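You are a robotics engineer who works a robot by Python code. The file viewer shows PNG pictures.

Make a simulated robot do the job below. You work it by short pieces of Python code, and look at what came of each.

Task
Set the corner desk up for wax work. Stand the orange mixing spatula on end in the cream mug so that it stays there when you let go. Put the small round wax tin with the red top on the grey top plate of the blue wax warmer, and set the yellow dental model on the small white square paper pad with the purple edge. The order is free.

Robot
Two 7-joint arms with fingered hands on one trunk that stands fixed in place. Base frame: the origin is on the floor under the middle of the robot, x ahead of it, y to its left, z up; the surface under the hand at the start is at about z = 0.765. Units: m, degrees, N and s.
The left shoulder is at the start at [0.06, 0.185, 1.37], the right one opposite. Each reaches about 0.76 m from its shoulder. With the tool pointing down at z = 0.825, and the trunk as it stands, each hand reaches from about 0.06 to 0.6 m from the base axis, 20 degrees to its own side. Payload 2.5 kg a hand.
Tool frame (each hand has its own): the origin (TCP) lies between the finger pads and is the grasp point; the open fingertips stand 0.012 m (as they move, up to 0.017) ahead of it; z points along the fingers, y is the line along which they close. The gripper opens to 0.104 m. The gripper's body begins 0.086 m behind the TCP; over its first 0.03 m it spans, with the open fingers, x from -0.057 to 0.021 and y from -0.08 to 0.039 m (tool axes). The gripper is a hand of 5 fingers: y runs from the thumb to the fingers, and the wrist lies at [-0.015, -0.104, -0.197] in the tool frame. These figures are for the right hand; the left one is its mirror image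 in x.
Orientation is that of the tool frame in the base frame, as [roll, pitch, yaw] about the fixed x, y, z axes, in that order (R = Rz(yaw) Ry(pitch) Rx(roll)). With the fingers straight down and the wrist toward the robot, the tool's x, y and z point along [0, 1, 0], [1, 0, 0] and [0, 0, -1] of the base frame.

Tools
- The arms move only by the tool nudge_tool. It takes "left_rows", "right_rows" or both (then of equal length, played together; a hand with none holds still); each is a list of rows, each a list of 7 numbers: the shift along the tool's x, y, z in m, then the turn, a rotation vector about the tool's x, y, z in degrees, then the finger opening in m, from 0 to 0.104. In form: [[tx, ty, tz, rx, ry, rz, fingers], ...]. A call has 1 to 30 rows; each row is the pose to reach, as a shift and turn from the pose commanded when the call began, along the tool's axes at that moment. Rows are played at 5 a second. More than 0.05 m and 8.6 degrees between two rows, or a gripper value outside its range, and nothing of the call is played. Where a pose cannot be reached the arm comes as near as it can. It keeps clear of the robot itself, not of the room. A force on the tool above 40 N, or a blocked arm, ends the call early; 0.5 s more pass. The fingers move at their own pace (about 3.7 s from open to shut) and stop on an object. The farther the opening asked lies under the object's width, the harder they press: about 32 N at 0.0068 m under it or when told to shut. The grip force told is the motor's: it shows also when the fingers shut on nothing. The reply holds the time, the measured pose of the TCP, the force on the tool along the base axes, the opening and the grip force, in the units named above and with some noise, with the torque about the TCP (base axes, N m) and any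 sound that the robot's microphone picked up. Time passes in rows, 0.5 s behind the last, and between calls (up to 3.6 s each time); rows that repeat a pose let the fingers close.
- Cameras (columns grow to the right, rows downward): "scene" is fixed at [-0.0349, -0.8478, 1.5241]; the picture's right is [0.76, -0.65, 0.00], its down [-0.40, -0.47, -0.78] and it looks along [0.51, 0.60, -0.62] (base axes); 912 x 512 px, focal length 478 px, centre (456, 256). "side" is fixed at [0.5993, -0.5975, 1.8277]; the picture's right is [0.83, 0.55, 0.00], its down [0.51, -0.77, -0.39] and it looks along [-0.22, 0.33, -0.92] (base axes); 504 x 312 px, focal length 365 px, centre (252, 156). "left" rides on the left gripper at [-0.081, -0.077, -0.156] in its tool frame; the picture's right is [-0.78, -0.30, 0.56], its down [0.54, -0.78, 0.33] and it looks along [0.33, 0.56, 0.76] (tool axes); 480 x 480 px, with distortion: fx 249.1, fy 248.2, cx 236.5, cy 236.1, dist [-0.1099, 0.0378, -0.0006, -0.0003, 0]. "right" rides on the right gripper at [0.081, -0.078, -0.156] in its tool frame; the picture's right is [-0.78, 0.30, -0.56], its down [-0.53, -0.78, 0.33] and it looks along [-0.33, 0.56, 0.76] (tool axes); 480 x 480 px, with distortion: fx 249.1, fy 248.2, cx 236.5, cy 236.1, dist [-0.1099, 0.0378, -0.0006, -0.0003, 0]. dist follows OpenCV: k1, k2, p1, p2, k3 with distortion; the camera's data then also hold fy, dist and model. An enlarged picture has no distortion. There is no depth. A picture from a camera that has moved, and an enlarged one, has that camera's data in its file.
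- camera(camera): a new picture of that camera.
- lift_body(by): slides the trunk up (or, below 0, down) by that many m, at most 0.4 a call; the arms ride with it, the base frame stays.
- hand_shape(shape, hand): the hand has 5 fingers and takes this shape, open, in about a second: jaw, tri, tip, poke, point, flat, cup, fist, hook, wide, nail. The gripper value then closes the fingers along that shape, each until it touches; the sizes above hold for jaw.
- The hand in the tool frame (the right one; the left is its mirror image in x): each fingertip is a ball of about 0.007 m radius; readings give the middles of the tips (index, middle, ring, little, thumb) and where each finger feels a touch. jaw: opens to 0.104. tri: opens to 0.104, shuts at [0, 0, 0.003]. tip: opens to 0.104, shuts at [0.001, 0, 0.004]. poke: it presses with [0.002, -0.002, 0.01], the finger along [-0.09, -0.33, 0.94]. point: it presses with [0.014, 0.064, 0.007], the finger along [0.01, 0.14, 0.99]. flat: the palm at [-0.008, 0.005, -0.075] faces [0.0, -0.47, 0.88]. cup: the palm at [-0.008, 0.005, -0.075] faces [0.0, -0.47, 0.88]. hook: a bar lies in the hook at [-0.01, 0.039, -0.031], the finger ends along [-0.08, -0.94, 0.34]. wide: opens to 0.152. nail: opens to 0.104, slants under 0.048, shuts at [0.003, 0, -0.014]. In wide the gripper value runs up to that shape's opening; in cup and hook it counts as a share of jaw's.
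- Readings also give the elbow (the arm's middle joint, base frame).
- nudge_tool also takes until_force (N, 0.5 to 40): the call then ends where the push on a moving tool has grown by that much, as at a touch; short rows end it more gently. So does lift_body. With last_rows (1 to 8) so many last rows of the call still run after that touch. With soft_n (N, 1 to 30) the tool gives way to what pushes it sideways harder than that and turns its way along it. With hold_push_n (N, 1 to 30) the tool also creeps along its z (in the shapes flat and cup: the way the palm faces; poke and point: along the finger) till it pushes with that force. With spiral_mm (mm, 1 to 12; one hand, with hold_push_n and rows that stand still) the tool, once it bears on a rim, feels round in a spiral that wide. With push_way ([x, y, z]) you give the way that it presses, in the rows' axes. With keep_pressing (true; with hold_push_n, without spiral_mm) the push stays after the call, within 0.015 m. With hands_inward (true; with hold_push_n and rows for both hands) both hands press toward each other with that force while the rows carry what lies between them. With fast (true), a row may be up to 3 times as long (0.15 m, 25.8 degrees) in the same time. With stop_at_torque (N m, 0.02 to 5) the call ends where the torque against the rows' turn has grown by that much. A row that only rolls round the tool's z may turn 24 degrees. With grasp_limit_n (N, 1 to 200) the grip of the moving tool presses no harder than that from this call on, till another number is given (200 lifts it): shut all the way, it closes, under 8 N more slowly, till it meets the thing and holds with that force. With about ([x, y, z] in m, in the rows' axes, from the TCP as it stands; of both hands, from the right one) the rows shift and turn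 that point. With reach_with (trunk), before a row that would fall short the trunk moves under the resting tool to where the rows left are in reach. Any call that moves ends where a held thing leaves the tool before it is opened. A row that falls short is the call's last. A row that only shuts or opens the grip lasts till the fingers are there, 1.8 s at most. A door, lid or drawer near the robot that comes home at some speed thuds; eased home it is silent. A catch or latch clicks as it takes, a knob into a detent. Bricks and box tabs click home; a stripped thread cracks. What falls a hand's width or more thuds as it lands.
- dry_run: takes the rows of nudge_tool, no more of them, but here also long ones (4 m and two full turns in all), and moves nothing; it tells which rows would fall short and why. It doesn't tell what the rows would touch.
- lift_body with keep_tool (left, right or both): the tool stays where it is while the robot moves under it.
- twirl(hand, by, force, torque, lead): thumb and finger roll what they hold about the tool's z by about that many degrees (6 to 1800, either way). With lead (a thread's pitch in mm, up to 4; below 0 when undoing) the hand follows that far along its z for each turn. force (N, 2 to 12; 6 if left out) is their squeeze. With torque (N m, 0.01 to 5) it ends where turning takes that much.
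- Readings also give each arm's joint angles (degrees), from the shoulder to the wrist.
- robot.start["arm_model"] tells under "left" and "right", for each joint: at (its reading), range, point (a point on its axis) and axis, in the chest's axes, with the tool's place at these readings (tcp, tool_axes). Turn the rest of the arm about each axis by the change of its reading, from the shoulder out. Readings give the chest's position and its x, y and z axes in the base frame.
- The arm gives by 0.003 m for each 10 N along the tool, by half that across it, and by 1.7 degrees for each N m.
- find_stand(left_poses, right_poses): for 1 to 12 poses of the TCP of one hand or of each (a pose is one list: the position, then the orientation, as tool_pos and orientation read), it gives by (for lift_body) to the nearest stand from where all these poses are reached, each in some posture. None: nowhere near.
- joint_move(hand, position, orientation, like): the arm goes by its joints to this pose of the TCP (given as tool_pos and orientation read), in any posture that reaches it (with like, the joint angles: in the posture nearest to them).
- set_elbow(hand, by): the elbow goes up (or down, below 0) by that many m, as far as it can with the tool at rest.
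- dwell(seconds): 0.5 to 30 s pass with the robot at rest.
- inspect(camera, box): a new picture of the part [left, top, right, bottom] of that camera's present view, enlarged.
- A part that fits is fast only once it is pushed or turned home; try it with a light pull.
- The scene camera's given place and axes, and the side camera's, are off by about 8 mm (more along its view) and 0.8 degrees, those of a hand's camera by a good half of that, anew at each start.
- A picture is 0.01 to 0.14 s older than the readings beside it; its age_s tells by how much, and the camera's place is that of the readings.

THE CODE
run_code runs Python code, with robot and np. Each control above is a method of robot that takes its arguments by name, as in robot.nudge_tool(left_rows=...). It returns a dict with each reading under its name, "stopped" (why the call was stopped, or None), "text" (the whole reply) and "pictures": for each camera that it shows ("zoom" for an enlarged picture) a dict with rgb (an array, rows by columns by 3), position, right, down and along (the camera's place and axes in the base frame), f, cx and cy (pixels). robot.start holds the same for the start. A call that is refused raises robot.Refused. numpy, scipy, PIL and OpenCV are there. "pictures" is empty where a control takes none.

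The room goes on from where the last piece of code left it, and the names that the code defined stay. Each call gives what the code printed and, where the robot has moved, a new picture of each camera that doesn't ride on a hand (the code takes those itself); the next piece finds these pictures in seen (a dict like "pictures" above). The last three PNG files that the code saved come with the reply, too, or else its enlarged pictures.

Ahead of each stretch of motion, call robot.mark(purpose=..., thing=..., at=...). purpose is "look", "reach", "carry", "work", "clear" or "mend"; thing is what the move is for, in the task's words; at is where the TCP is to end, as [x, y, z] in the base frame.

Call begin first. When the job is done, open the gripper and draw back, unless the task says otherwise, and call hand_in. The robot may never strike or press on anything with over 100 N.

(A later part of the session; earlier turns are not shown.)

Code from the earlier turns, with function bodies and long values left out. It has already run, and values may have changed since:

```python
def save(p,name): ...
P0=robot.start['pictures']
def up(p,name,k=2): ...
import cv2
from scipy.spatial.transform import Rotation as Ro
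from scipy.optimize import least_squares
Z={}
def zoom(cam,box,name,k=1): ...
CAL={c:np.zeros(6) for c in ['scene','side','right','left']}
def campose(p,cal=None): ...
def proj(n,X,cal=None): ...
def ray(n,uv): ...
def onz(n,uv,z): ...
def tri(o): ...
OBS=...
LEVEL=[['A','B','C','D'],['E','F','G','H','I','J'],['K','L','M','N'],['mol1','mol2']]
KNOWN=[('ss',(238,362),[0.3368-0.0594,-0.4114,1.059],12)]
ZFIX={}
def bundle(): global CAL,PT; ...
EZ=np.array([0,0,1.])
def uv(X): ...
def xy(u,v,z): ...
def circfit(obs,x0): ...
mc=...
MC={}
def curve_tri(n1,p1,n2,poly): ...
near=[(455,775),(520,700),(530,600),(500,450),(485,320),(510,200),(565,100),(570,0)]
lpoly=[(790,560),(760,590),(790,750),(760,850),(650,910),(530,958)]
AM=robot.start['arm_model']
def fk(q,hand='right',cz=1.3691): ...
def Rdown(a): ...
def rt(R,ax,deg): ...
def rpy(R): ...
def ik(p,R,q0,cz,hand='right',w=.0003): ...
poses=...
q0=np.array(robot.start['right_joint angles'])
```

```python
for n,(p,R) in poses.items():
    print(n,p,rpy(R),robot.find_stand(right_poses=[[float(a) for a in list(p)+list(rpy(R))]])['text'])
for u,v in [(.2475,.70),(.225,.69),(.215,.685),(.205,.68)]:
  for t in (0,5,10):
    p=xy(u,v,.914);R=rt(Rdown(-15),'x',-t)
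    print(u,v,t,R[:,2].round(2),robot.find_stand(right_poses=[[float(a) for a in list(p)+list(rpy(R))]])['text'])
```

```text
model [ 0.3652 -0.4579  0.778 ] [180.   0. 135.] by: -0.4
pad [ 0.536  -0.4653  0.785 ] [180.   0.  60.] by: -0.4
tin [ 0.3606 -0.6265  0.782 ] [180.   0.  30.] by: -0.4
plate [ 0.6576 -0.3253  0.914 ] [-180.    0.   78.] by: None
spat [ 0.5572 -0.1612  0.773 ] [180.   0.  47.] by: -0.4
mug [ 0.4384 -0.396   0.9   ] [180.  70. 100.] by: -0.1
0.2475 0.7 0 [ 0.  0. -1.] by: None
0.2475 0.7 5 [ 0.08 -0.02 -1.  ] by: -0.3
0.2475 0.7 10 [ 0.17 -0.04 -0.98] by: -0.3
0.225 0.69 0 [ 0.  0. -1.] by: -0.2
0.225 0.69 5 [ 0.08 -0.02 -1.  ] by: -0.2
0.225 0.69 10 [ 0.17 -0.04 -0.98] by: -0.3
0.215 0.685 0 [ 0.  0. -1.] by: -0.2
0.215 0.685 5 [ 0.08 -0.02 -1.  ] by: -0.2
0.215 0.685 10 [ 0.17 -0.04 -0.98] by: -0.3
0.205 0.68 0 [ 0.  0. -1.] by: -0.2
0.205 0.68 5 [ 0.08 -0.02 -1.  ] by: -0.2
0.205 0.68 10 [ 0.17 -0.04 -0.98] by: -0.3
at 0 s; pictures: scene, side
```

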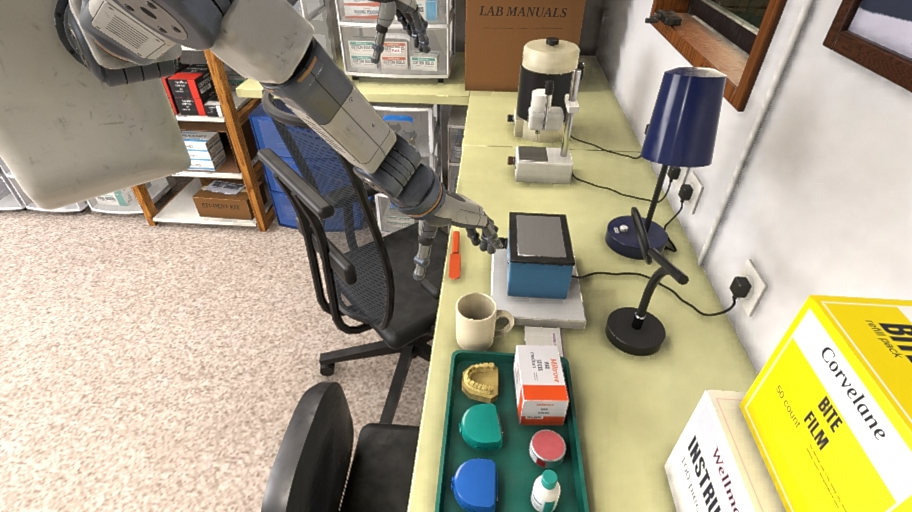

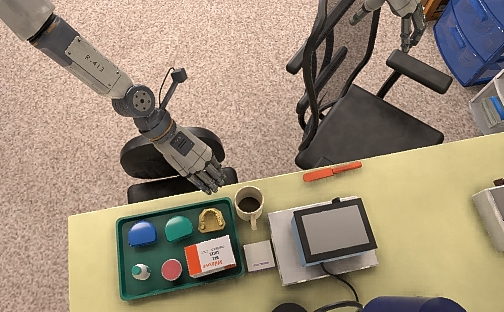

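```python
CMD={'p':np.array(robot.start['right_tool_pos']),'R':Ro.from_euler('xyz',robot.start['right_orientation'],degrees=True).as_matrix(),'g':.104}
def row(p,R,g,base=None):
    b=base or CMD
    return [float(a) for a in list(b['R'].T@(p-b['p']))+list(np.degrees(Ro.from_matrix(b['R'].T@R).as_rotvec()))+[g]]
for dz in (.12,.17,.2):
  for n,(p,R) in poses.items():
    r=robot.dry_run(right_rows=[row(p+dz*EZ,R,.08)]); print(dz,n,r['text'])
```

```text
0.12 model every row is in reach
right fingertips at the last pose, as now bent (base frame): [[0.402, -0.413, 0.896], [0.415, -0.424, 0.895], [0.427, -0.436, 0.899], [0.436, -0.448, 0.918], [0.324, -0.5, 0.897]]
0.12 pad every row is in reach
right fingertips at the last pose, as now bent (base frame): [[0.589, -0.489, 0.903], [0.582, -0.504, 0.902], [0.573, -0.519, 0.906], [0.564, -0.531, 0.925], [0.485, -0.436, 0.904]]
0.12 tin every row is in reach
right fingertips at the last pose, as now bent (base frame): [[0.395, -0.674, 0.9], [0.381, -0.683, 0.899], [0.366, -0.691, 0.903], [0.352, -0.697, 0.922], [0.331, -0.575, 0.901]]
0.12 plate every row is in reach
right fingertips at the last pose, as now bent (base frame): [[0.716, -0.332, 1.032], [0.713, -0.348, 1.031], [0.71, -0.365, 1.035], [0.705, -0.379, 1.054], [0.6, -0.313, 1.033]]
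0.12 spat every row is in reach
right fingertips at the last pose, as now bent (base frame): [[0.604, -0.196, 0.891], [0.593, -0.209, 0.89], [0.582, -0.222, 0.894], [0.57, -0.231, 0.913], [0.514, -0.121, 0.892]]
0.12 mug every row is in reach
right fingertips at the last pose, as now bent (base frame): [[0.496, -0.387, 1.014], [0.498, -0.393, 1.03], [0.498, -0.395, 1.047], [0.494, -0.383, 1.067], [0.381, -0.408, 1.02]]
0.17 model every row is in reach
right fingertips at the last pose, as now bent (base frame): [[0.402, -0.413, 0.946], [0.415, -0.424, 0.945], [0.427, -0.436, 0.949], [0.436, -0.448, 0.968], [0.324, -0.5, 0.947]]
0.17 pad every row is in reach
right fingertips at the last pose, as now bent (base frame): [[0.589, -0.489, 0.953], [0.582, -0.504, 0.952], [0.573, -0.519, 0.956], [0.564, -0.531, 0.975], [0.485, -0.436, 0.954]]
0.17 tin every row is in reach
right fingertips at the last pose, as now bent (base frame): [[0.395, -0.674, 0.95], [0.381, -0.683, 0.949], [0.366, -0.691, 0.953], [0.352, -0.697, 0.972], [0.331, -0.575, 0.951]]
0.17 plate every row is in reach
right fingertips at the last pose, as now bent (base frame): [[0.716, -0.332, 1.082], [0.713, -0.348, 1.081], [0.71, -0.365, 1.085], [0.705, -0.379, 1.104], [0.6, -0.313, 1.083]]
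0.17 spat every row is in reach
right fingertips at the last pose, as now bent (base frame): [[0.604, -0.196, 0.941], [0.593, -0.209, 0.94], [0.582, -0.222, 0.944], [0.57, -0.231, 0.963], [0.514, -0.121, 0.942]]
0.17 mug every row is in reach
right fingertips at the last pose, as now bent (base frame): [[0.496, -0.387, 1.064], [0.498, -0.393, 1.08], [0.498, -0.395, 1.097], [0.494, -0.383, 1.117], [0.381, -0.408, 1.07]]
0.2 model every row is in reach
right fingertips at the last pose, as now bent (base frame): [[0.402, -0.413, 0.976], [0.415, -0.424, 0.975], [0.427, -0.436, 0.979], [0.436, -0.448, 0.998], [0.324, -0.5, 0.977]]
0.2 pad every row is in reach
right fingertips at the last pose, as now bent (base frame): [[0.589, -0.489, 0.983], [0.582, -0.504, 0.982], [0.573, -0.519, 0.986], [0.564, -0.531, 1.005], [0.485, -0.436, 0.984]]
0.2 tin every row is in reach
right fingertips at the last pose, as now bent (base frame): [[0.395, -0.674, 0.98], [0.381, -0.683, 0.979], [0.366, -0.692, 0.983], [0.352, -0.697, 1.002], [0.331, -0.575, 0.981]]
0.2 plate every row is in reach
right fingertips at the last pose, as now bent (base frame): [[0.716, -0.332, 1.112], [0.713, -0.348, 1.111], [0.71, -0.365, 1.115], [0.705, -0.379, 1.134], [0.6, -0.313, 1.113]]
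0.2 spat every row is in reach
right fingertips at the last pose, as now bent (base frame): [[0.604, -0.196, 0.971], [0.593, -0.209, 0.97], [0.582, -0.222, 0.974], [0.57, -0.231, 0.993], [0.514, -0.121, 0.972]]
0.2 mug every row is in reach
right fingertips at the last pose, as now bent (base frame): [[0.496, -0.387, 1.094], [0.498, -0.393, 1.11], [0.498, -0.395, 1.127], [0.494, -0.383, 1.147], [0.381, -0.408, 1.1]]
at 0 s; pictures: scene, side
```

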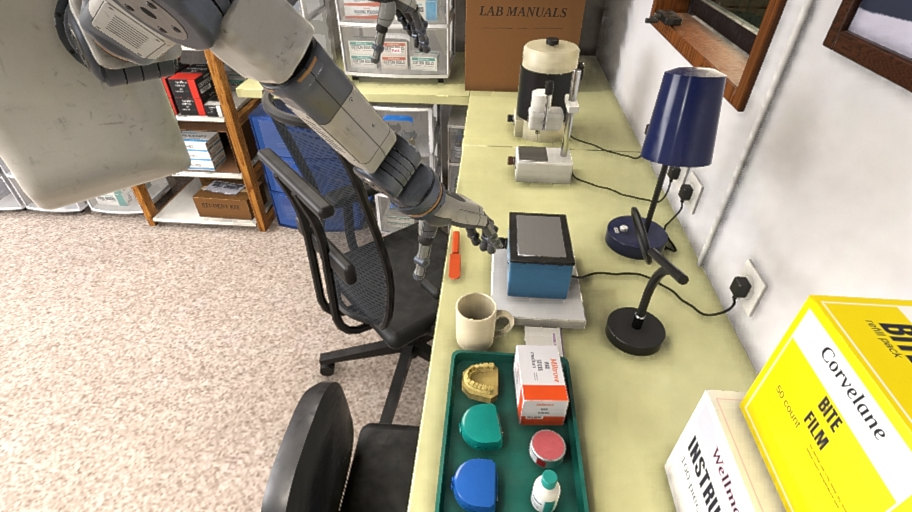

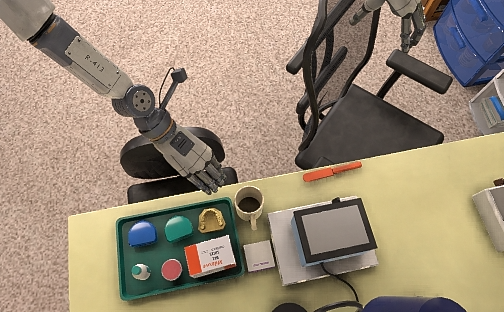

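```python
ql=np.array(robot.start['left_joint angles']); pl,Rl,_=fk(ql,'left')
for d in np.arange(.02,.201,.02):
    ql,e,a=ik(pl,Rl,ql,1.3691-d,'left'); print(round(d,2),ql.round(0),round(e,4),fk(ql,'left',1.3691-d)[2][3])
print(robot.dry_run(left_rows=[[0,0,-.04*i,0,0,0,.104] for i in range(1,5)])['text'])
```

```text
0.02 [  75.    2.  -49.   82.   30. -106.   51.] 0.0 [0.3248 0.1771 1.2937]
0.04 [  78.    1.  -48.   80.   31. -108.   50.] 0.0 [0.3271 0.1732 1.2871]
0.06 [  81.   -0.  -47.   78.   32. -109.   49.] 0.0 [0.3288 0.1691 1.2811]
0.08 [  84.   -1.  -46.   76.   33. -110.   48.] 0.0 [0.3296 0.1648 1.2757]
0.1 [  87.   -2.  -45.   73.   34. -111.   47.] 0.0 [0.3296 0.1603 1.271 ]
0.12 [  91.   -3.  -44.   70.   35. -111.   46.] 0.0 [0.3285 0.1556 1.2668]
0.14 [  94.   -4.  -43.   66.   35. -112.   44.] 0.0 [0.3263 0.1507 1.2633]
0.16 [  98.   -6.  -42.   61.   36. -112.   43.] 0.0 [0.3228 0.1453 1.2604]
0.18 [ 102.   -7.  -41.   56.   37. -111.   41.] 0.0 [0.3177 0.1395 1.2583]
0.2 [ 106.   -8.  -40.   50.   37. -110.   39.] 0.0 [0.3106 0.1327 1.2571]
every row is in reach
left fingertips at the last pose, as now bent (base frame): [[0.589, -0.035, 1.399], [0.59, -0.018, 1.398], [0.591, -0.001, 1.402], [0.588, 0.014, 1.421], [0.472, -0.029, 1.4]]
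at 0 s; pictures: scene, side
```

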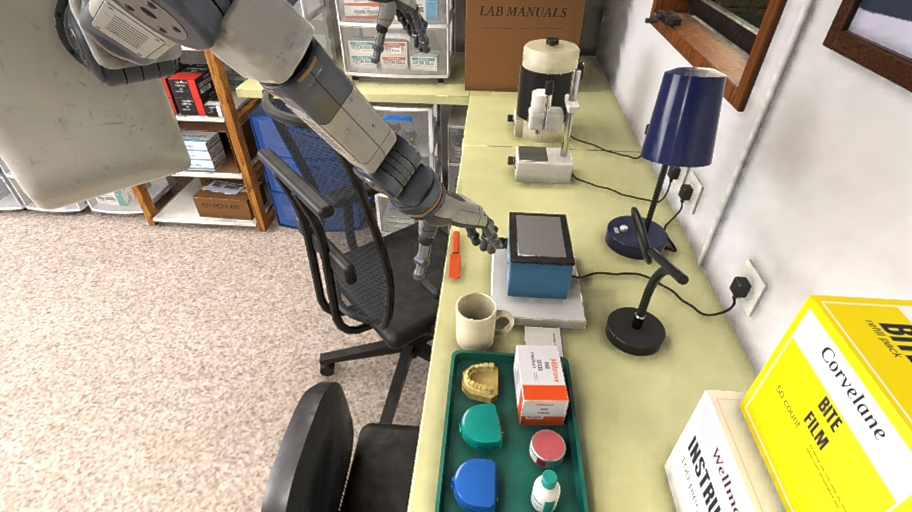

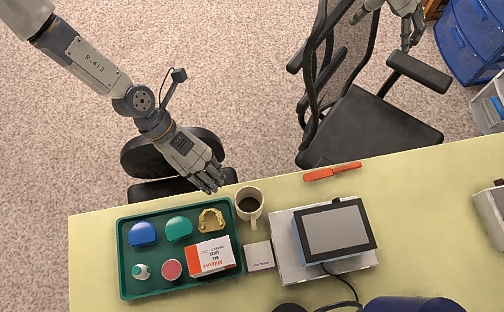

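```python
robot.mark(purpose='reach',thing='yellow dental model',at=[0.366,-0.459,0.778])
r=robot.lift_body(by=-0.16,keep_tool='left'); print(r['text'])
```

```text
time: 2.9
left_tool_pos: [0.5303, -0.0291, 1.2417]
left_orientation: [-180.0, 0.0, 90.0]
left_wrist_force: [1.1, 0.0, 0.5]
left_ft_torque: [0.02, 0.02, 0.0]
left_width: 0.1036
left_gripper_force: 0.1
left_shape: jaw
left_fingertips: [[-0.0062, 0.0582, 0.0027], [0.0111, 0.0594, 0.0045], [0.0271, 0.0595, 0.0002], [0.0428, 0.0571, -0.0193], [0.0001, -0.0589, 0.0026]]
left_joint angles: [97.9, -5.7, -42.0, 61.4, 36.2, -111.6, 42.8]
left_elbow: [0.3223, 0.1445, 1.2568]
right_tool_pos: [0.3375, -0.4113, 0.9023]
right_orientation: [-180.0, 0.0, 90.0]
right_wrist_force: [-0.5, 0.5, 0.6]
right_ft_torque: [-0.02, 0.01, 0.03]
right_width: 0.1039
right_gripper_force: 0.0
right_shape: jaw
right_fingertips: [[0.006, 0.0579, 0.003], [-0.0102, 0.0594, 0.0039], [-0.0278, 0.0589, -0.0003], [-0.0426, 0.0577, -0.0189], [-0.0006, -0.0594, 0.0017]]
right_joint angles: [-0.3, 114.0, -48.8, 115.7, 10.9, -6.9, 94.8]
right_elbow: [0.0757, -0.4368, 1.3064]
trunk travel left (down, up): [-0.605, 0.335]
chest position: [-0.0003, 0.0006, 1.2092]
chest axes: [[1.0, 0.0, 0.0], [0.0, 1.0, 0.0], [0.0, 0.0, 1.0]]
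at 3 s; pictures: scene, side
```

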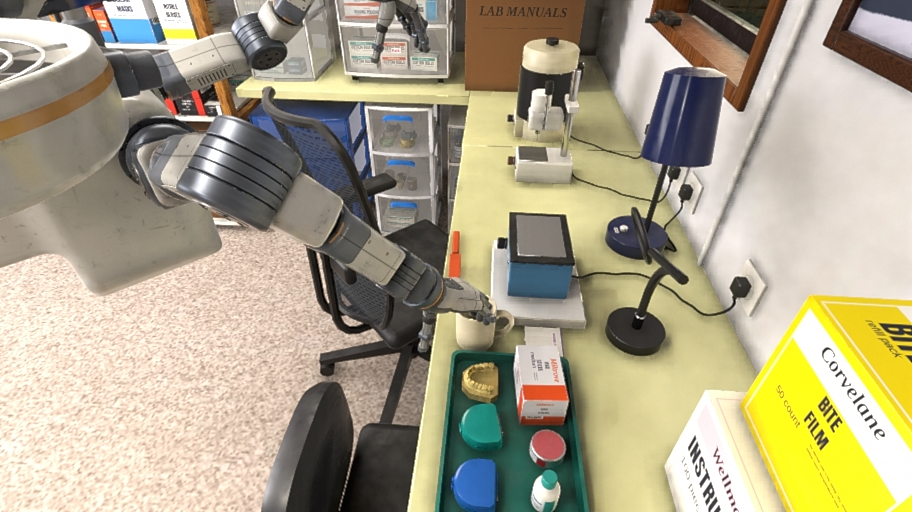

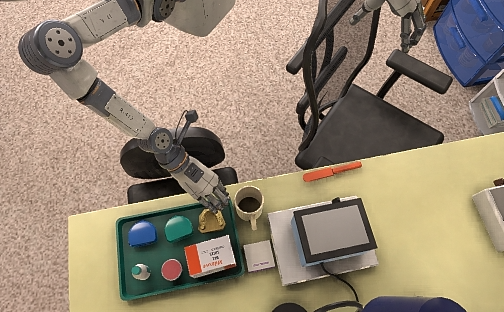

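```python
c=robot.camera(camera='right'); up(c['pictures']['right'],'r.png')
zoom('right',[130,20,370,240],'r2w',2)
zoom('right',[110,220,350,460],'r2m',2)
```

```text
r2w 1.85 times; it has an f, cx and cy of its own (960, 960, 3) 921.2 424.4 906.2 None None
r2m 1.84 times; it has an f, cx and cy of its own (960, 960, 3) 917.0 505.4 60.6 None None
at 3 s; pictures: r.png, r2w.png, r2m.png
```

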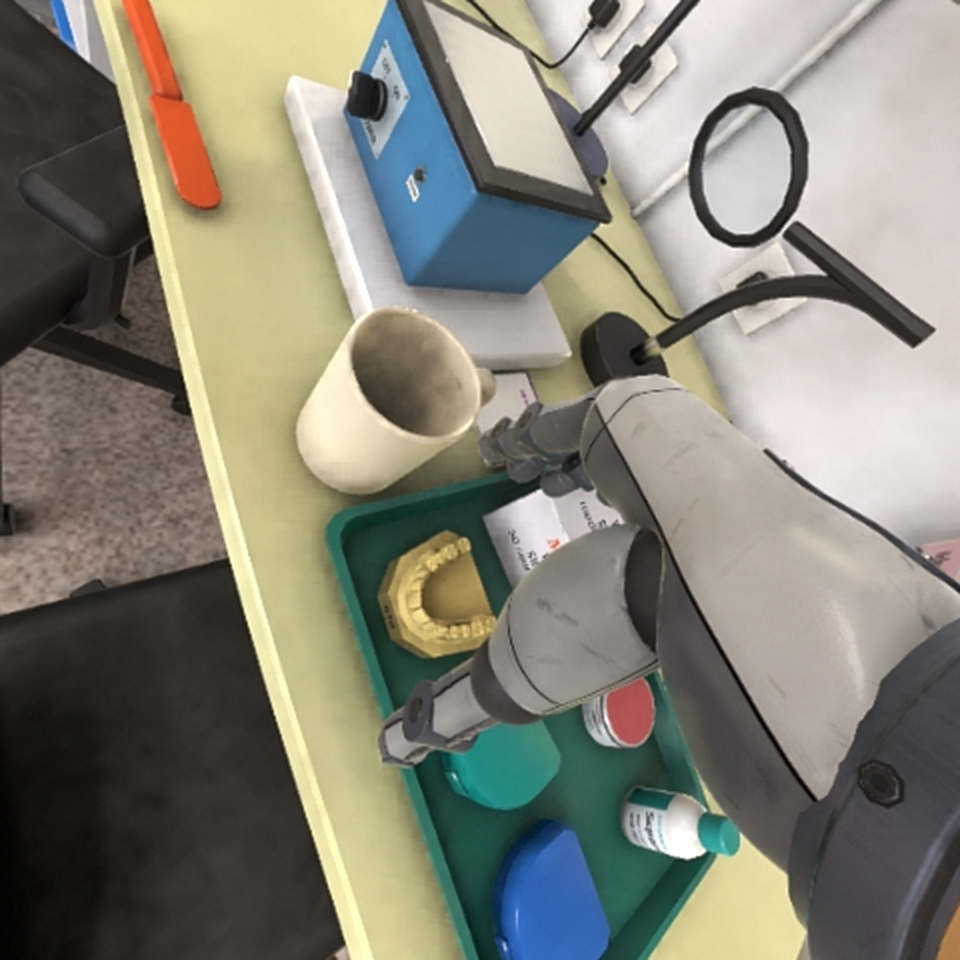

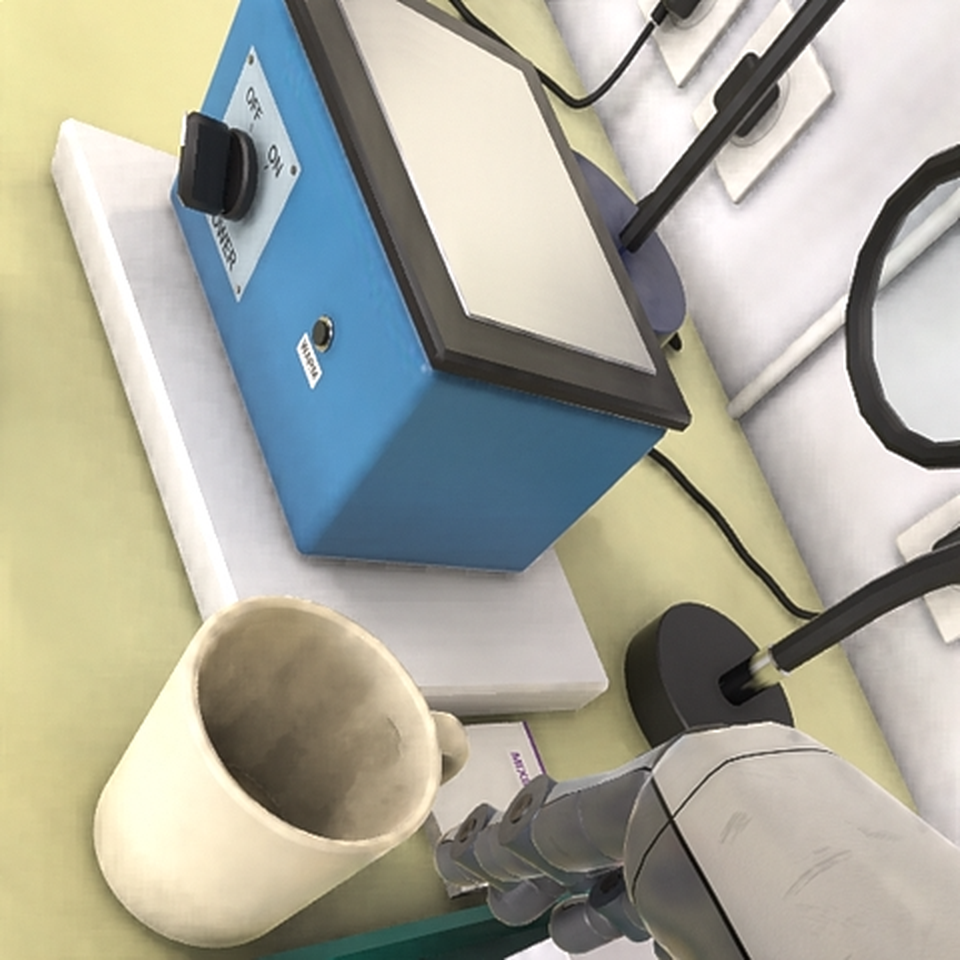

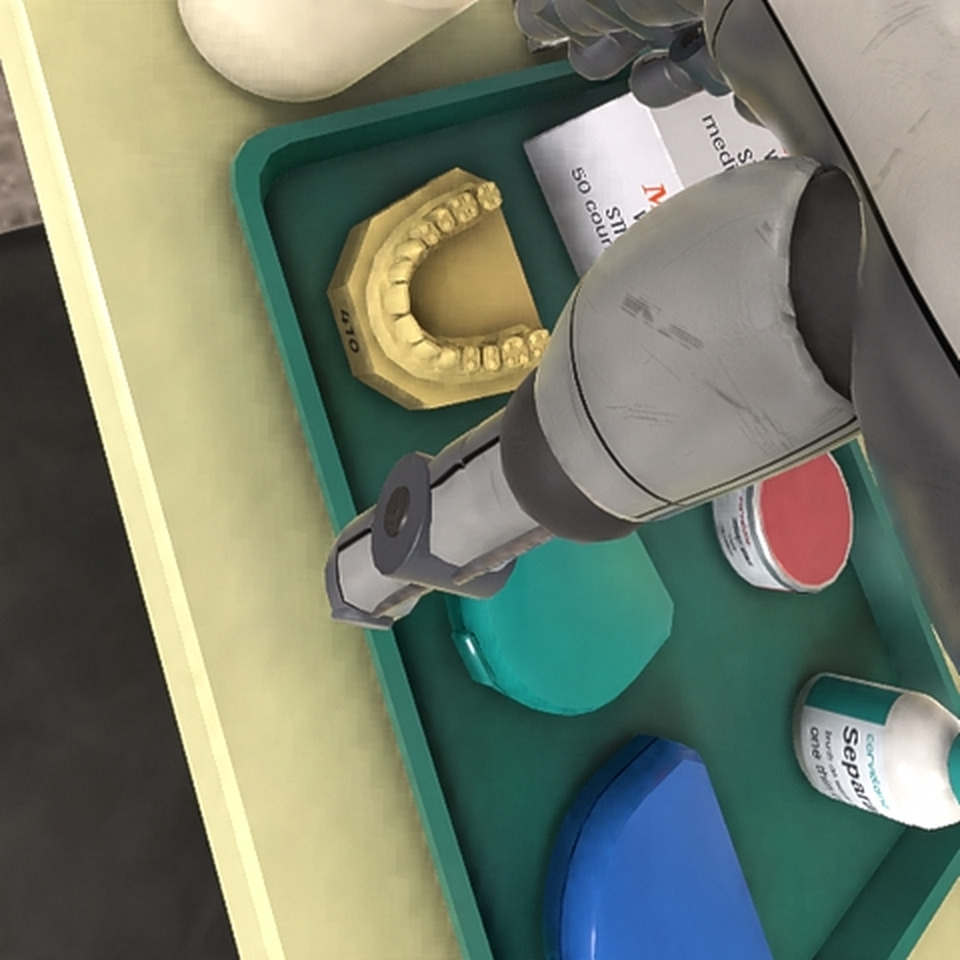

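```python
OBS['B']['r2w']=(522,70);OBS['C']['r2w']=(655,375);OBS['D']['r2w']=(470,313);OBS['L']['r2w']=(526,723);OBS['E']['r2m']=(650,108) if False else None
del OBS['E']['r2m']
OBS['mol1']['r2m']=(491,194)
OBS['m8']=dict(rm=(451,541),dm=(672,391),r2m=(457,167))
OBS['m4']=dict(sm=(213,350),rm=(390,851),dm=(437,318),r2m=(429,404))
OBS['boxb']=dict(rm=(562,498),r2m=(524,143),sm=(477,205))
OBS['scr1']=dict(rw=(341,349),r2w=(293,170),lw=(589,698))
OBS['scr2']=dict(rw=(298,218),r2w=(250,60),lw=(422,683))
bundle()
from scipy.interpolate import PchipInterpolator
def sync(r):
    CMD['p']=np.array(r['right_tool_pos']);CMD['R']=Ro.from_euler('xyz',r['right_orientation'],degrees=True).as_matrix()
def brief(r):
    print('\n'.join(l for l in r['text'].split('\n') if not l.startswith(('left_','chest axes','trunk travel')) or l.startswith('left_elbow')))
    print('uv',uv(r['right_tool_pos']),'stopped',r['stopped'])
def plan(wps,n=None,step=.035,astep=7.5):
    W=[(CMD['p'],CMD['R'],CMD['g'])]+list(wps)
    Y=np.array([row(*w) for w in W])
    d=[max(np.linalg.norm(b[0]-a[0])/step,np.degrees(Ro.from_matrix(a[1].T@b[1]).magnitude())/astep,1e-3) for a,b in zip(W[:-1],W[1:])]
    s=np.r_[0,np.cumsum(d)]; f=PchipInterpolator(s,Y)
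    n=n or max(3,int(np.ceil(s[-1]*1.3)))
    while True:
        t=np.arange(1,n+1)/n; t=.45*t+.55*(1-np.cos(np.pi*t))/2
        rows=f(t*s[-1]); rows[:,6]=np.clip(rows[:,6],0,.104); A=np.vstack([Y[0],rows])
        dp=np.linalg.norm(np.diff(A[:,:3],axis=0),axis=1).max()
        Rs=Ro.from_rotvec(np.radians(A[:,3:6])); da=np.degrees((Rs[:-1].inv()*Rs[1:]).magnitude()).max()
        if dp<.048 and da<8.3: break
        n+=1
    return rows.tolist()
def go(wps,n=None,quiet=False,**kw):
    global LAST
    rows=plan(wps,n); assert len(rows)<=30,len(rows)
    d=robot.dry_run(right_rows=rows)['text']
    assert d.startswith('every row'),d
    r=robot.nudge_tool(right_rows=rows,**kw); LAST=r
    if r['stopped']: sync(r); CMD['g']=wps[-1][2]
    else: CMD['p'],CMD['R'],CMD['g']=wps[-1]
    if not quiet or r['stopped']: brief(r)
    return r
sync(r)
R=Rdown(45)
r=go([(xy(-.067,.575,.885),Rdown(40),.085),(xy(-.065,.579,.835),R,.082)])
zoom('right',[130,170,370,410],'r3',2)
zoom('scene',[420,300,570,420],'s3',2)
zoom('side',[170,175,270,265],'d3',3)
```

```text
scene [0.0013 0.002  0.0208] [ 0.0759  0.3499 -0.235 ]
side [-0.0059 -0.0039  0.0173] [-0.0986  0.266   0.03  ]
right [ 0.0041 -0.0019  0.0026] [ 0.291  -0.2424 -0.1074]
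left [0.0035 0.0008 0.0017] [ 0.239   0.4902 -0.1157]
A [ 0.6799 -0.2348  0.9073] [(0.5, -0.0), (1.7, -0.1), (-1.0, 0.2), (-1.1, -1.4)]
B [ 0.7485 -0.3037  0.9082] [(-1.0, 0.2), (0.1, 0.2), (0.5, 0.0), (2.1, -0.8), (-0.7, 2.4)]
C [ 0.6442 -0.4071  0.9074] [(0.6, 0.4), (-0.5, 1.4), (-0.2, 0.2), (0.3, -2.0)]
D [ 0.5757 -0.3384  0.9073] [(1.1, -0.1), (1.0, -0.3), (-0.9, -0.0), (-0.7, -0.5), (-0.7, -0.3)]
E [ 0.4405 -0.4726  0.8481] [(-2.5, -2.2), (-0.1, 1.1), (0.1, 3.0)]
F [ 0.4941 -0.5202  0.8481] [(-0.5, 0.3), (0.1, -2.0), (-1.6, 0.3)]
G [ 0.4174 -0.6076  0.8484] [(-0.6, 0.5), (0.5, 0.6)]
H [ 0.3627 -0.56    0.8482] [(0.2, -0.1), (-0.1, -0.2)]
I [ 0.3837 -0.5377  0.8481] [(1.2, -0.3), (-0.6, -0.5), (-1.2, -0.8)]
J [ 0.4373 -0.585   0.8484] [(-0.2, 0.6), (0.5, 0.1)]
K [ 0.5332 -0.4125  0.7851] [(-0.3, -0.7), (0.7, 0.0), (-0.1, -0.4)]
L [ 0.5843 -0.4638  0.7857] [(-1.3, 1.2), (-0.4, 0.4), (0.2, 1.3), (-1.0, -0.7)]
M [ 0.5325 -0.5151  0.7857] [(-1.2, 1.4), (1.0, 0.9)]
N [ 0.4811 -0.4634  0.7847] [(2.0, -1.4), (-1.1, -1.9)]
sp1 [ 0.5733 -0.1257  0.7836] [(0.7, -0.2), (-1.2, 0.2), (1.3, 0.8), (-2.1, -1.9)]
sp2 [ 0.5915 -0.1427  0.7845] [(-2.9, -1.0), (2.3, -1.3), (-0.1, 0.2), (1.6, 3.6)]
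cap [ 0.2964 -0.672   0.8528] [(0.5, 0.5), (0.5, 0.4), (0.9, -0.8)]
btn [ 0.9462 -0.3626  0.8225] [(-0.1, -0.5), (-0.6, 0.4), (-0.0, -0.5)]
mol1 [ 0.3984 -0.4525  0.8081] [(2.0, 0.9), (0.9, -0.1), (-0.2, -1.9), (-1.7, -0.1)]
mol2 [ 0.3624 -0.4877  0.8078] [(-0.1, 0.3), (0.2, -1.6), (-1.7, -0.7)]
m8 [ 0.4074 -0.4435  0.7953] [(-0.1, -0.2), (-0.2, 0.0), (0.0, 0.1)]
m4 [ 0.3325 -0.4647  0.7938] [(-1.3, -0.3), (1.4, 0.2), (3.3, 0.6), (-0.2, 2.6)]
boxb [ 0.4392 -0.4716  0.781 ] [(-0.0, 0.4), (-1.1, 1.0), (1.1, -1.2)]
scr1 [ 0.6278 -0.2645  0.8745] [(0.9, -0.3), (0.0, 0.1), (-0.2, 1.1)]
scr2 [ 0.6625 -0.2298  0.8748] [(0.3, 0.2), (0.4, -0.2), (-0.3, 0.6)]
cost 57.156710908823634
Traceback (most recent call last):
  File "code17", line 43, in <module>
    r=go([(xy(-.067,.575,.885),Rdown(40),.085),(xy(-.065,.579,.835),R,.082)])
  File "code17", line 35, in go
    assert d.startswith('every row'),d
           ~~~~~~~~~~~~^^^^^^^^^^^^^
AssertionError: right hand would fall short: row 9 (row 9: joint 1 at its end (1 is at the shoulder); short by 0.005 m and 0.0 degrees; another posture of the arm reaches the last pose; with reach_with the robot looks for a place from which the rows are in reach)
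right fingertips at the last pose, as now bent (base frame): [[0.4, -0.41, 0.831], [0.413, -0.421, 0.83], [0.425, -0.433, 0.834], [0.434, -0.445, 0.853], [0.321, -0.497, 0.832]]
at 3 s; pictures: scene, side
```

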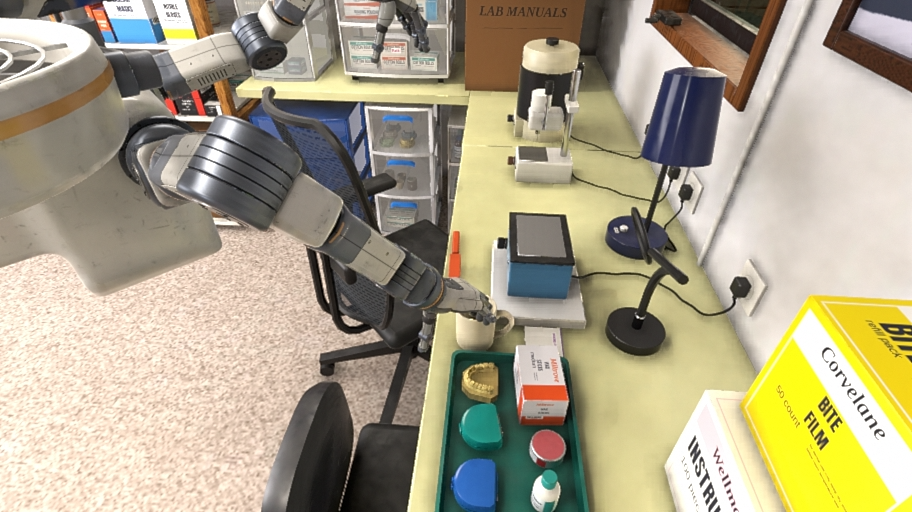

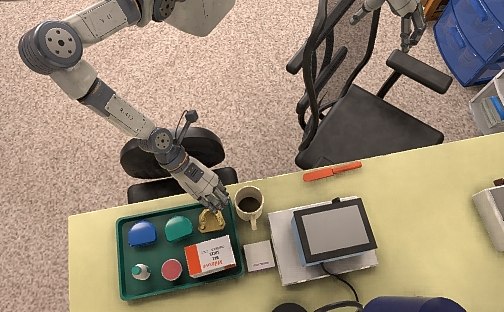

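```python
for n in ['rs','rw','rm','rt','r2w','r2m']: print(n,Z[n]['position'],Z[n]['along'],Z[n]['right'],Z[n].get('age_s'))
c=robot.camera(camera='right');print(c['text'],c['pictures']['right']['position'])
R=Rdown(45)
for nm,w in dict(a=[(xy(-.067,.575,.885),Rdown(40),.085),(xy(-.065,.579,.835),R,.082),(xy(-.065,.579,.778),R,.082)],b=[(xy(-.065,.579,.86),R,.082)],c=[(xy(-.065,.579,.86),R,.082),(xy(-.065,.579,.778),R,.082)]).items():
    for n in (None,20):
        rows=plan(w,n);print(nm,len(rows),robot.dry_run(right_rows=rows)['text'].split('\n')[0])
q=np.array(r['right_joint angles'])
for rw_ in plan([(xy(-.065,.579,.86),R,.082),(xy(-.065,.579,.778),R,.082)],14):
    p=CMD['p']+CMD['R']@rw_[:3];RR=CMD['R']@Ro.from_rotvec(np.radians(rw_[3:6])).as_matrix()
    q,e,a=ik(p,RR,q,1.2092);print(p,q.round(0),fk(q,'right',1.2092)[2][3])
```

```text
rs [ 0.2585 -0.3289  1.2148] [ 0.5549 -0.3345 -0.7617] [ 0.2953 -0.7768  0.5562] 0.02
rw [ 0.2585 -0.3289  1.2148] [ 0.5549 -0.3345 -0.7617] [ 0.2953 -0.7768  0.5562] 0.02
rm [ 0.2585 -0.3289  1.2148] [ 0.5549 -0.3345 -0.7617] [ 0.2953 -0.7768  0.5562] 0.02
rt [ 0.2585 -0.3289  1.2148] [ 0.5549 -0.3345 -0.7617] [ 0.2953 -0.7768  0.5562] 0.02
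r2w [ 0.2596 -0.3303  1.0569] [ 0.5571 -0.3328 -0.7609] [ 0.2962 -0.7763  0.5563] 0.04
r2m [ 0.2596 -0.3303  1.0569] [ 0.5571 -0.3328 -0.7609] [ 0.2962 -0.7763  0.5563] 0.04
taken [ 0.2596 -0.3303  1.0569]
a 11 every row is in reach
a 20 right hand would fall short: row 15, 16, 17, 18, 19, 20 (row 15: joint 1 at its end (1 is at the shoulder); short by 0.005 m and 0.0 degrees; another posture of the arm reaches the last pose; with reach_with the robot looks for a place from which the rows are in reach)
b 8 every row is in reach
b 20 every row is in reach
c 12 right hand would fall short: row 10, 11, 12 (row 10: joint 1 at its end (1 is at the shoulder); short by 0.023 m and 0.0 degrees; another posture of the arm reaches the last pose; with reach_with the robot looks for a place from which the rows are in reach)
c 20 right hand would fall short: row 16, 17, 18, 19, 20 (row 16: joint 1 at its end (1 is at the shoulder); short by 0.012 m and 0.0 degrees; another posture of the arm reaches the last pose; with reach_with the robot looks for a place from which the rows are in reach)
[ 0.3399 -0.4154  0.9022] [ -2. 114. -48. 113.   9.  -2.  93.] [ 0.0764 -0.4376  1.305 ]
[ 0.343  -0.4206  0.9015] [ -4. 113. -46. 109.   7.   5.  91.] [ 0.0801 -0.4384  1.3024]
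[ 0.3466 -0.4267  0.9001] [ -7. 112. -43. 103.   4.  12.  89.] [ 0.0848 -0.4399  1.2968]
[ 0.3505 -0.4333  0.8974] [-10. 110. -39.  97.   0.  20.  87.] [ 0.09   -0.4424  1.2876]
[ 0.3543 -0.4398  0.8934] [-15. 108. -33.  91.  -4.  27.  86.] [ 0.0951 -0.4453  1.2746]
[ 0.3578 -0.4457  0.8879] [-22. 105. -25.  85.  -9.  34.  85.] [ 0.0995 -0.4481  1.2588]
[ 0.3606 -0.4505  0.8809] [-33. 102. -13.  79. -13.  40.  83.] [ 0.1053 -0.4496  1.244 ]
[ 0.3625 -0.4537  0.8727] [-46. 103.  -2.  75. -10.  43.  78.] [ 0.1162 -0.4484  1.2363]
[ 0.3634 -0.4552  0.8638] [-55. 104.   5.  72.  -7.  45.  74.] [ 0.1255 -0.4467  1.2312]
[ 0.3635 -0.4554  0.8523] [-62. 105.   9.  70.  -3.  44.  71.] [ 0.1326 -0.4453  1.2256]
[ 0.3635 -0.4554  0.8328] [-66. 112.   0.  69.  18.  44.  57.] [ 0.1616 -0.4348  1.2326]
[ 0.3635 -0.4554  0.8111] [-66. 111.   0.  72.  19.  40.  54.] [ 0.1575 -0.4366  1.2307]
[ 0.3635 -0.4554  0.7922] [-66. 110.   0.  75.  20.  37.  52.] [ 0.1531 -0.4384  1.2288]
[ 0.3635 -0.4554  0.778 ] [-66. 109.   0.  76.  20.  35.  51.] [ 0.1498 -0.4397  1.2273]
at 3 s; pictures: scene, side
```

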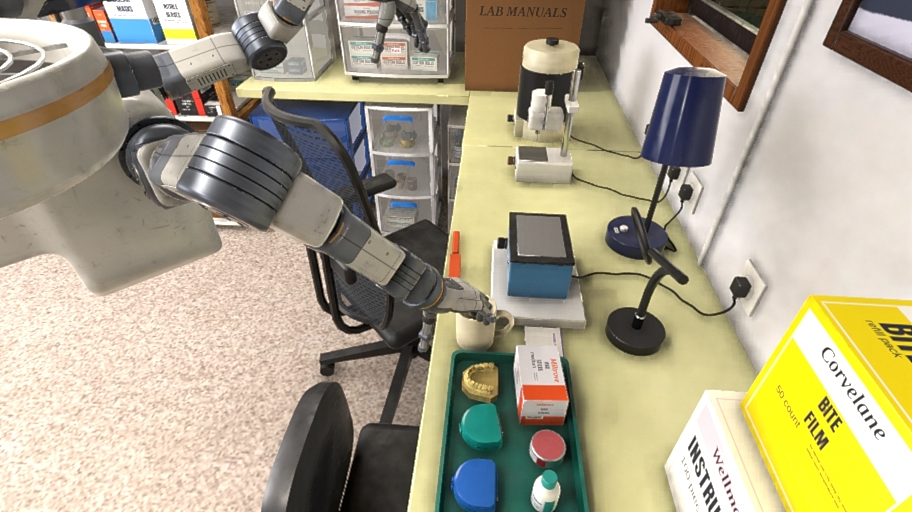

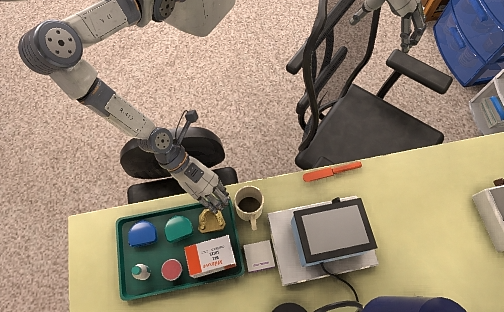

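```python
VIEW={}
def vkey(p): return (p['cam'],)+tuple(np.round(p['position'],4)) if p['cam']=='right' else None
def campose(p,cal=None):
    cal=CAL if cal is None else cal
    if '_R' not in p:
        R=np.array([p['right'],p['down'],p['along']]).T; u,s,vt=np.linalg.svd(R); p['_R']=u@vt; p['_k']=vkey(p)
    R=p['_R']; d=cal[p['cam']]+cal.get(p['_k'],0)
    return np.array(p['position'])+R@d[:3], R@cv2.Rodrigues(d[3:])[0]
def bundle(show=True):
    global CAL,PT
    names=list(OBS)
    for n in names:
        for im in OBS[n]:
            k=vkey(Z[im])
            if k is not None and k not in CAL: CAL[k]=np.zeros(6)
    cams=list(CAL); nc=6*len(cams)
    x0=np.concatenate([np.concatenate([CAL[c] for c in cams])]+[tri(OBS[n]) for n in names])
    def un(x): return {c:x[6*i:6*i+6] for i,c in enumerate(cams)},{n:x[nc+3*i:nc+3+3*i] for i,n in enumerate(names)}
    def f(x):
        cal,pt=un(x); r=[]
        for n in names:
            for im,q in OBS[n].items(): r+=list((proj(im,pt[n],cal)-q)/1.5)
        for c in cams:
            if isinstance(c,tuple): r+=list(cal[c][:3]/.0012)+list(cal[c][3:]/np.radians(.15)); continue
            k=1 if c in('scene','side') else .55
            r+=list(cal[c][:3]/(np.array([.005,.005,.009])*k))+list(cal[c][3:]/np.radians(.5*k))
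        for g in LEVEL:
            zs=np.array([pt[n][2] for n in g]); r+=list((zs-zs.mean())/.0005)
        for im,q,X,s in KNOWN: r+=list((proj(im,X,cal)-q)/s)
        for n,(z,s) in ZFIX.items(): r.append((pt[n][2]-z)/s)
        return np.array(r)
    s=least_squares(f,x0,x_scale=.01); CAL,PT=un(s.x)
    for c in cams: print(c if isinstance(c,str) else 'view',CAL[c][:3],np.degrees(CAL[c][3:]))
    if show:
        for n in names: print(n,uv(PT[n]),max(np.linalg.norm(proj(im,PT[n])-q) for im,q in OBS[n].items()).round(1))
    print('cost',s.cost)
ZFIX={'boxb':(.768,.004)}
bundle()
for k,o in mc.items(): MC[k]=tri(o); print(k,uv(MC[k]))
q0=np.array(r['right_joint angles'])
ph=xy(-.065,.579,.875)
qh,e,a=ik(ph,Rdown(45),np.array([25,78,-65,70,-30,45,85.]),1.2092);print(qh,e,a)
for t in np.linspace(0,1,9):
    p,RR,pts=fk(q0+(qh-q0)*t,'right',1.2092); print(uv(p),'mid',uv(p+RR@[-.01,.066,.008]),'thumb',uv(p+RR@[0,-.066,.008]),pts[3])
```

```text
scene [0.0033 0.0034 0.0062] [-0.099   0.2483 -0.0557]
side [-0.0037 -0.0009  0.0031] [-0.026   0.2433  0.0804]
right [ 0.0023 -0.0016  0.0029] [-0.0455 -0.4722 -0.1168]
left [-0.0001  0.0003  0.0024] [ 0.1274  0.1976 -0.0061]
view [ 0.0016 -0.0005 -0.0003] [ 0.0972 -0.0551 -0.0286]
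view [-0.0011  0.0002  0.0005] [-0.1107 -0.0854 -0.0062]
A [0.3223 0.6499 0.8978] 1.8
B [0.3221 0.7493 0.8982] 1.7
C [0.1719 0.7486 0.8978] 2.2
D [0.1721 0.6494 0.898 ] 1.1
E [-0.023   0.6484  0.8381] 3.3
F [-0.0187  0.7216  0.8379] 1.9
G [-0.1374  0.7294  0.8384] 0.9
H [-0.1425  0.6553  0.8382] 0.2
I [-0.1112  0.6545  0.8381] 1.4
J [-0.1068  0.7274  0.8383] 0.6
K [0.0875 0.6719 0.7727] 0.6
L [0.0873 0.746  0.7732] 2.0
M [0.0127 0.7456 0.7732] 1.8
N [0.013  0.6711 0.7724] 2.2
sp1 [0.3244 0.4934 0.7714] 2.9
sp2 [0.3252 0.5188 0.7722] 3.9
cap [-0.2715  0.6884  0.8432] 1.0
btn [0.4235 0.9357 0.8084] 0.4
mol1 [-0.039   0.6033  0.7971] 2.4
mol2 [-0.0904  0.6028  0.7969] 2.0
m8 [-0.0259  0.6033  0.7836] 0.5
m4 [-0.0956  0.5643  0.7826] 2.7
boxb [-0.0234  0.6465  0.769 ] 1.3
scr1 [0.2631 0.6334 0.8645] 0.8
scr2 [0.3132 0.6335 0.8647] 0.7
cost 44.524215907327665
m1 [-0.0342  0.6152  0.7827]
m2 [-0.0951  0.6152  0.7831]
m3 [-0.1043  0.6028  0.7848]
m4 [-0.0959  0.5643  0.783 ]
m5 [-0.0795  0.5495  0.7842]
m6 [-0.0518  0.5493  0.7843]
m7 [-0.0339  0.5644  0.7839]
m8 [-0.0259  0.6034  0.7839]
[ 31.9238  87.4881 -59.9785  72.9824 -40.8928  51.6836  94.2852] 5.898975758949717e-06 0.0015637786441217135
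[-0.0519  0.5286  0.9016] mid [-0.0123  0.5824  0.8936] thumb [-0.0985  0.4819  0.8936] [ 0.0736 -0.4377  1.3052]
[-0.0411  0.5447  0.9067] mid [0.0041 0.5943 0.903 ] thumb [-0.0917  0.5034  0.8943] [ 0.0675 -0.443   1.2908]
[-0.0346  0.5567  0.9096] mid [0.0157 0.6014 0.9092] thumb [-0.0887  0.5213  0.8941] [ 0.0634 -0.4473  1.2759]
[-0.032   0.5654  0.9098] mid [0.0227 0.6045 0.9113] thumb [-0.0892  0.5362  0.8924] [ 0.0615 -0.4507  1.2607]
[-0.0329  0.5713  0.9069] mid [0.0255 0.6046 0.909 ] thumb [-0.0927  0.5484  0.8891] [ 0.0618 -0.4532  1.2454]
[-0.0369  0.5751  0.9013] mid [0.0245 0.6024 0.9026] thumb [-0.099   0.5584  0.8844] [ 0.0642 -0.4548  1.2304]
[-0.0438  0.5775  0.8935] mid [0.0199 0.5988 0.8927] thumb [-0.1077  0.5667  0.8786] [ 0.0688 -0.4555  1.216 ]
[-0.0533  0.5786  0.8844] mid [0.012  0.5942 0.8804] thumb [-0.1185  0.5734  0.8725] [ 0.0754 -0.4552  1.2023]
[-0.065  0.579  0.875] mid [0.001 0.589 0.867] thumb [-0.131  0.579  0.867] [ 0.0839 -0.4539  1.1897]
at 3 s; pictures: none, as the robot has not moved
```

```python
ph=xy(-.065,.5795,.878)
r=robot.joint_move(hand='right',position=[float(a) for a in ph],orientation=[180.,0.,135.],like=[30,84,-62,72,-36,51,90]); brief(r)
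CMD['p']=ph;CMD['R']=Rdown(45)
zoom('right',[120,150,380,410],'r3',2)
zoom('scene',[420,300,570,420],'s3',2)
zoom('side',[170,175,270,265],'d3',3)
```

```text
time: 4.8
left_elbow: [0.3223, 0.1445, 1.2568]
right_tool_pos: [0.3648, -0.4549, 0.8791]
right_orientation: [180.0, 0.1, 134.9]
right_wrist_force: [-0.2, -0.3, -0.6]
right_ft_torque: [-0.03, 0.0, 0.01]
right_width: 0.1039
right_gripper_force: 0.0
right_shape: jaw
right_fingertips: [[0.006, 0.0579, 0.003], [-0.0102, 0.0594, 0.0039], [-0.0278, 0.0589, -0.0003], [-0.0426, 0.0577, -0.0189], [-0.0006, -0.0594, 0.0017]]
right_joint angles: [24.1, 87.6, -51.1, 73.3, -42.0, 52.2, 95.1]
right_elbow: [0.082, -0.4547, 1.1888]
chest position: [-0.0004, 0.0003, 1.2093]
uv [-0.0637  0.5796  0.8791] stopped None
r3 1.72 times; it has an f, cx and cy of its own (960, 960, 3) 856.4 427.8 311.8 None None
s3 4.27 times; it has an f, cx and cy of its own (1024, 1824, 3) 4075.4 579.2 -375.4 None None
d3 3.47 times; it has an f, cx and cy of its own (936, 1512, 3) 3799.7999999999997 1088.6999999999998 -197.70000000000002 None None
at 5 s; pictures: scene, side, r3.png, s3.png, d3.png
```

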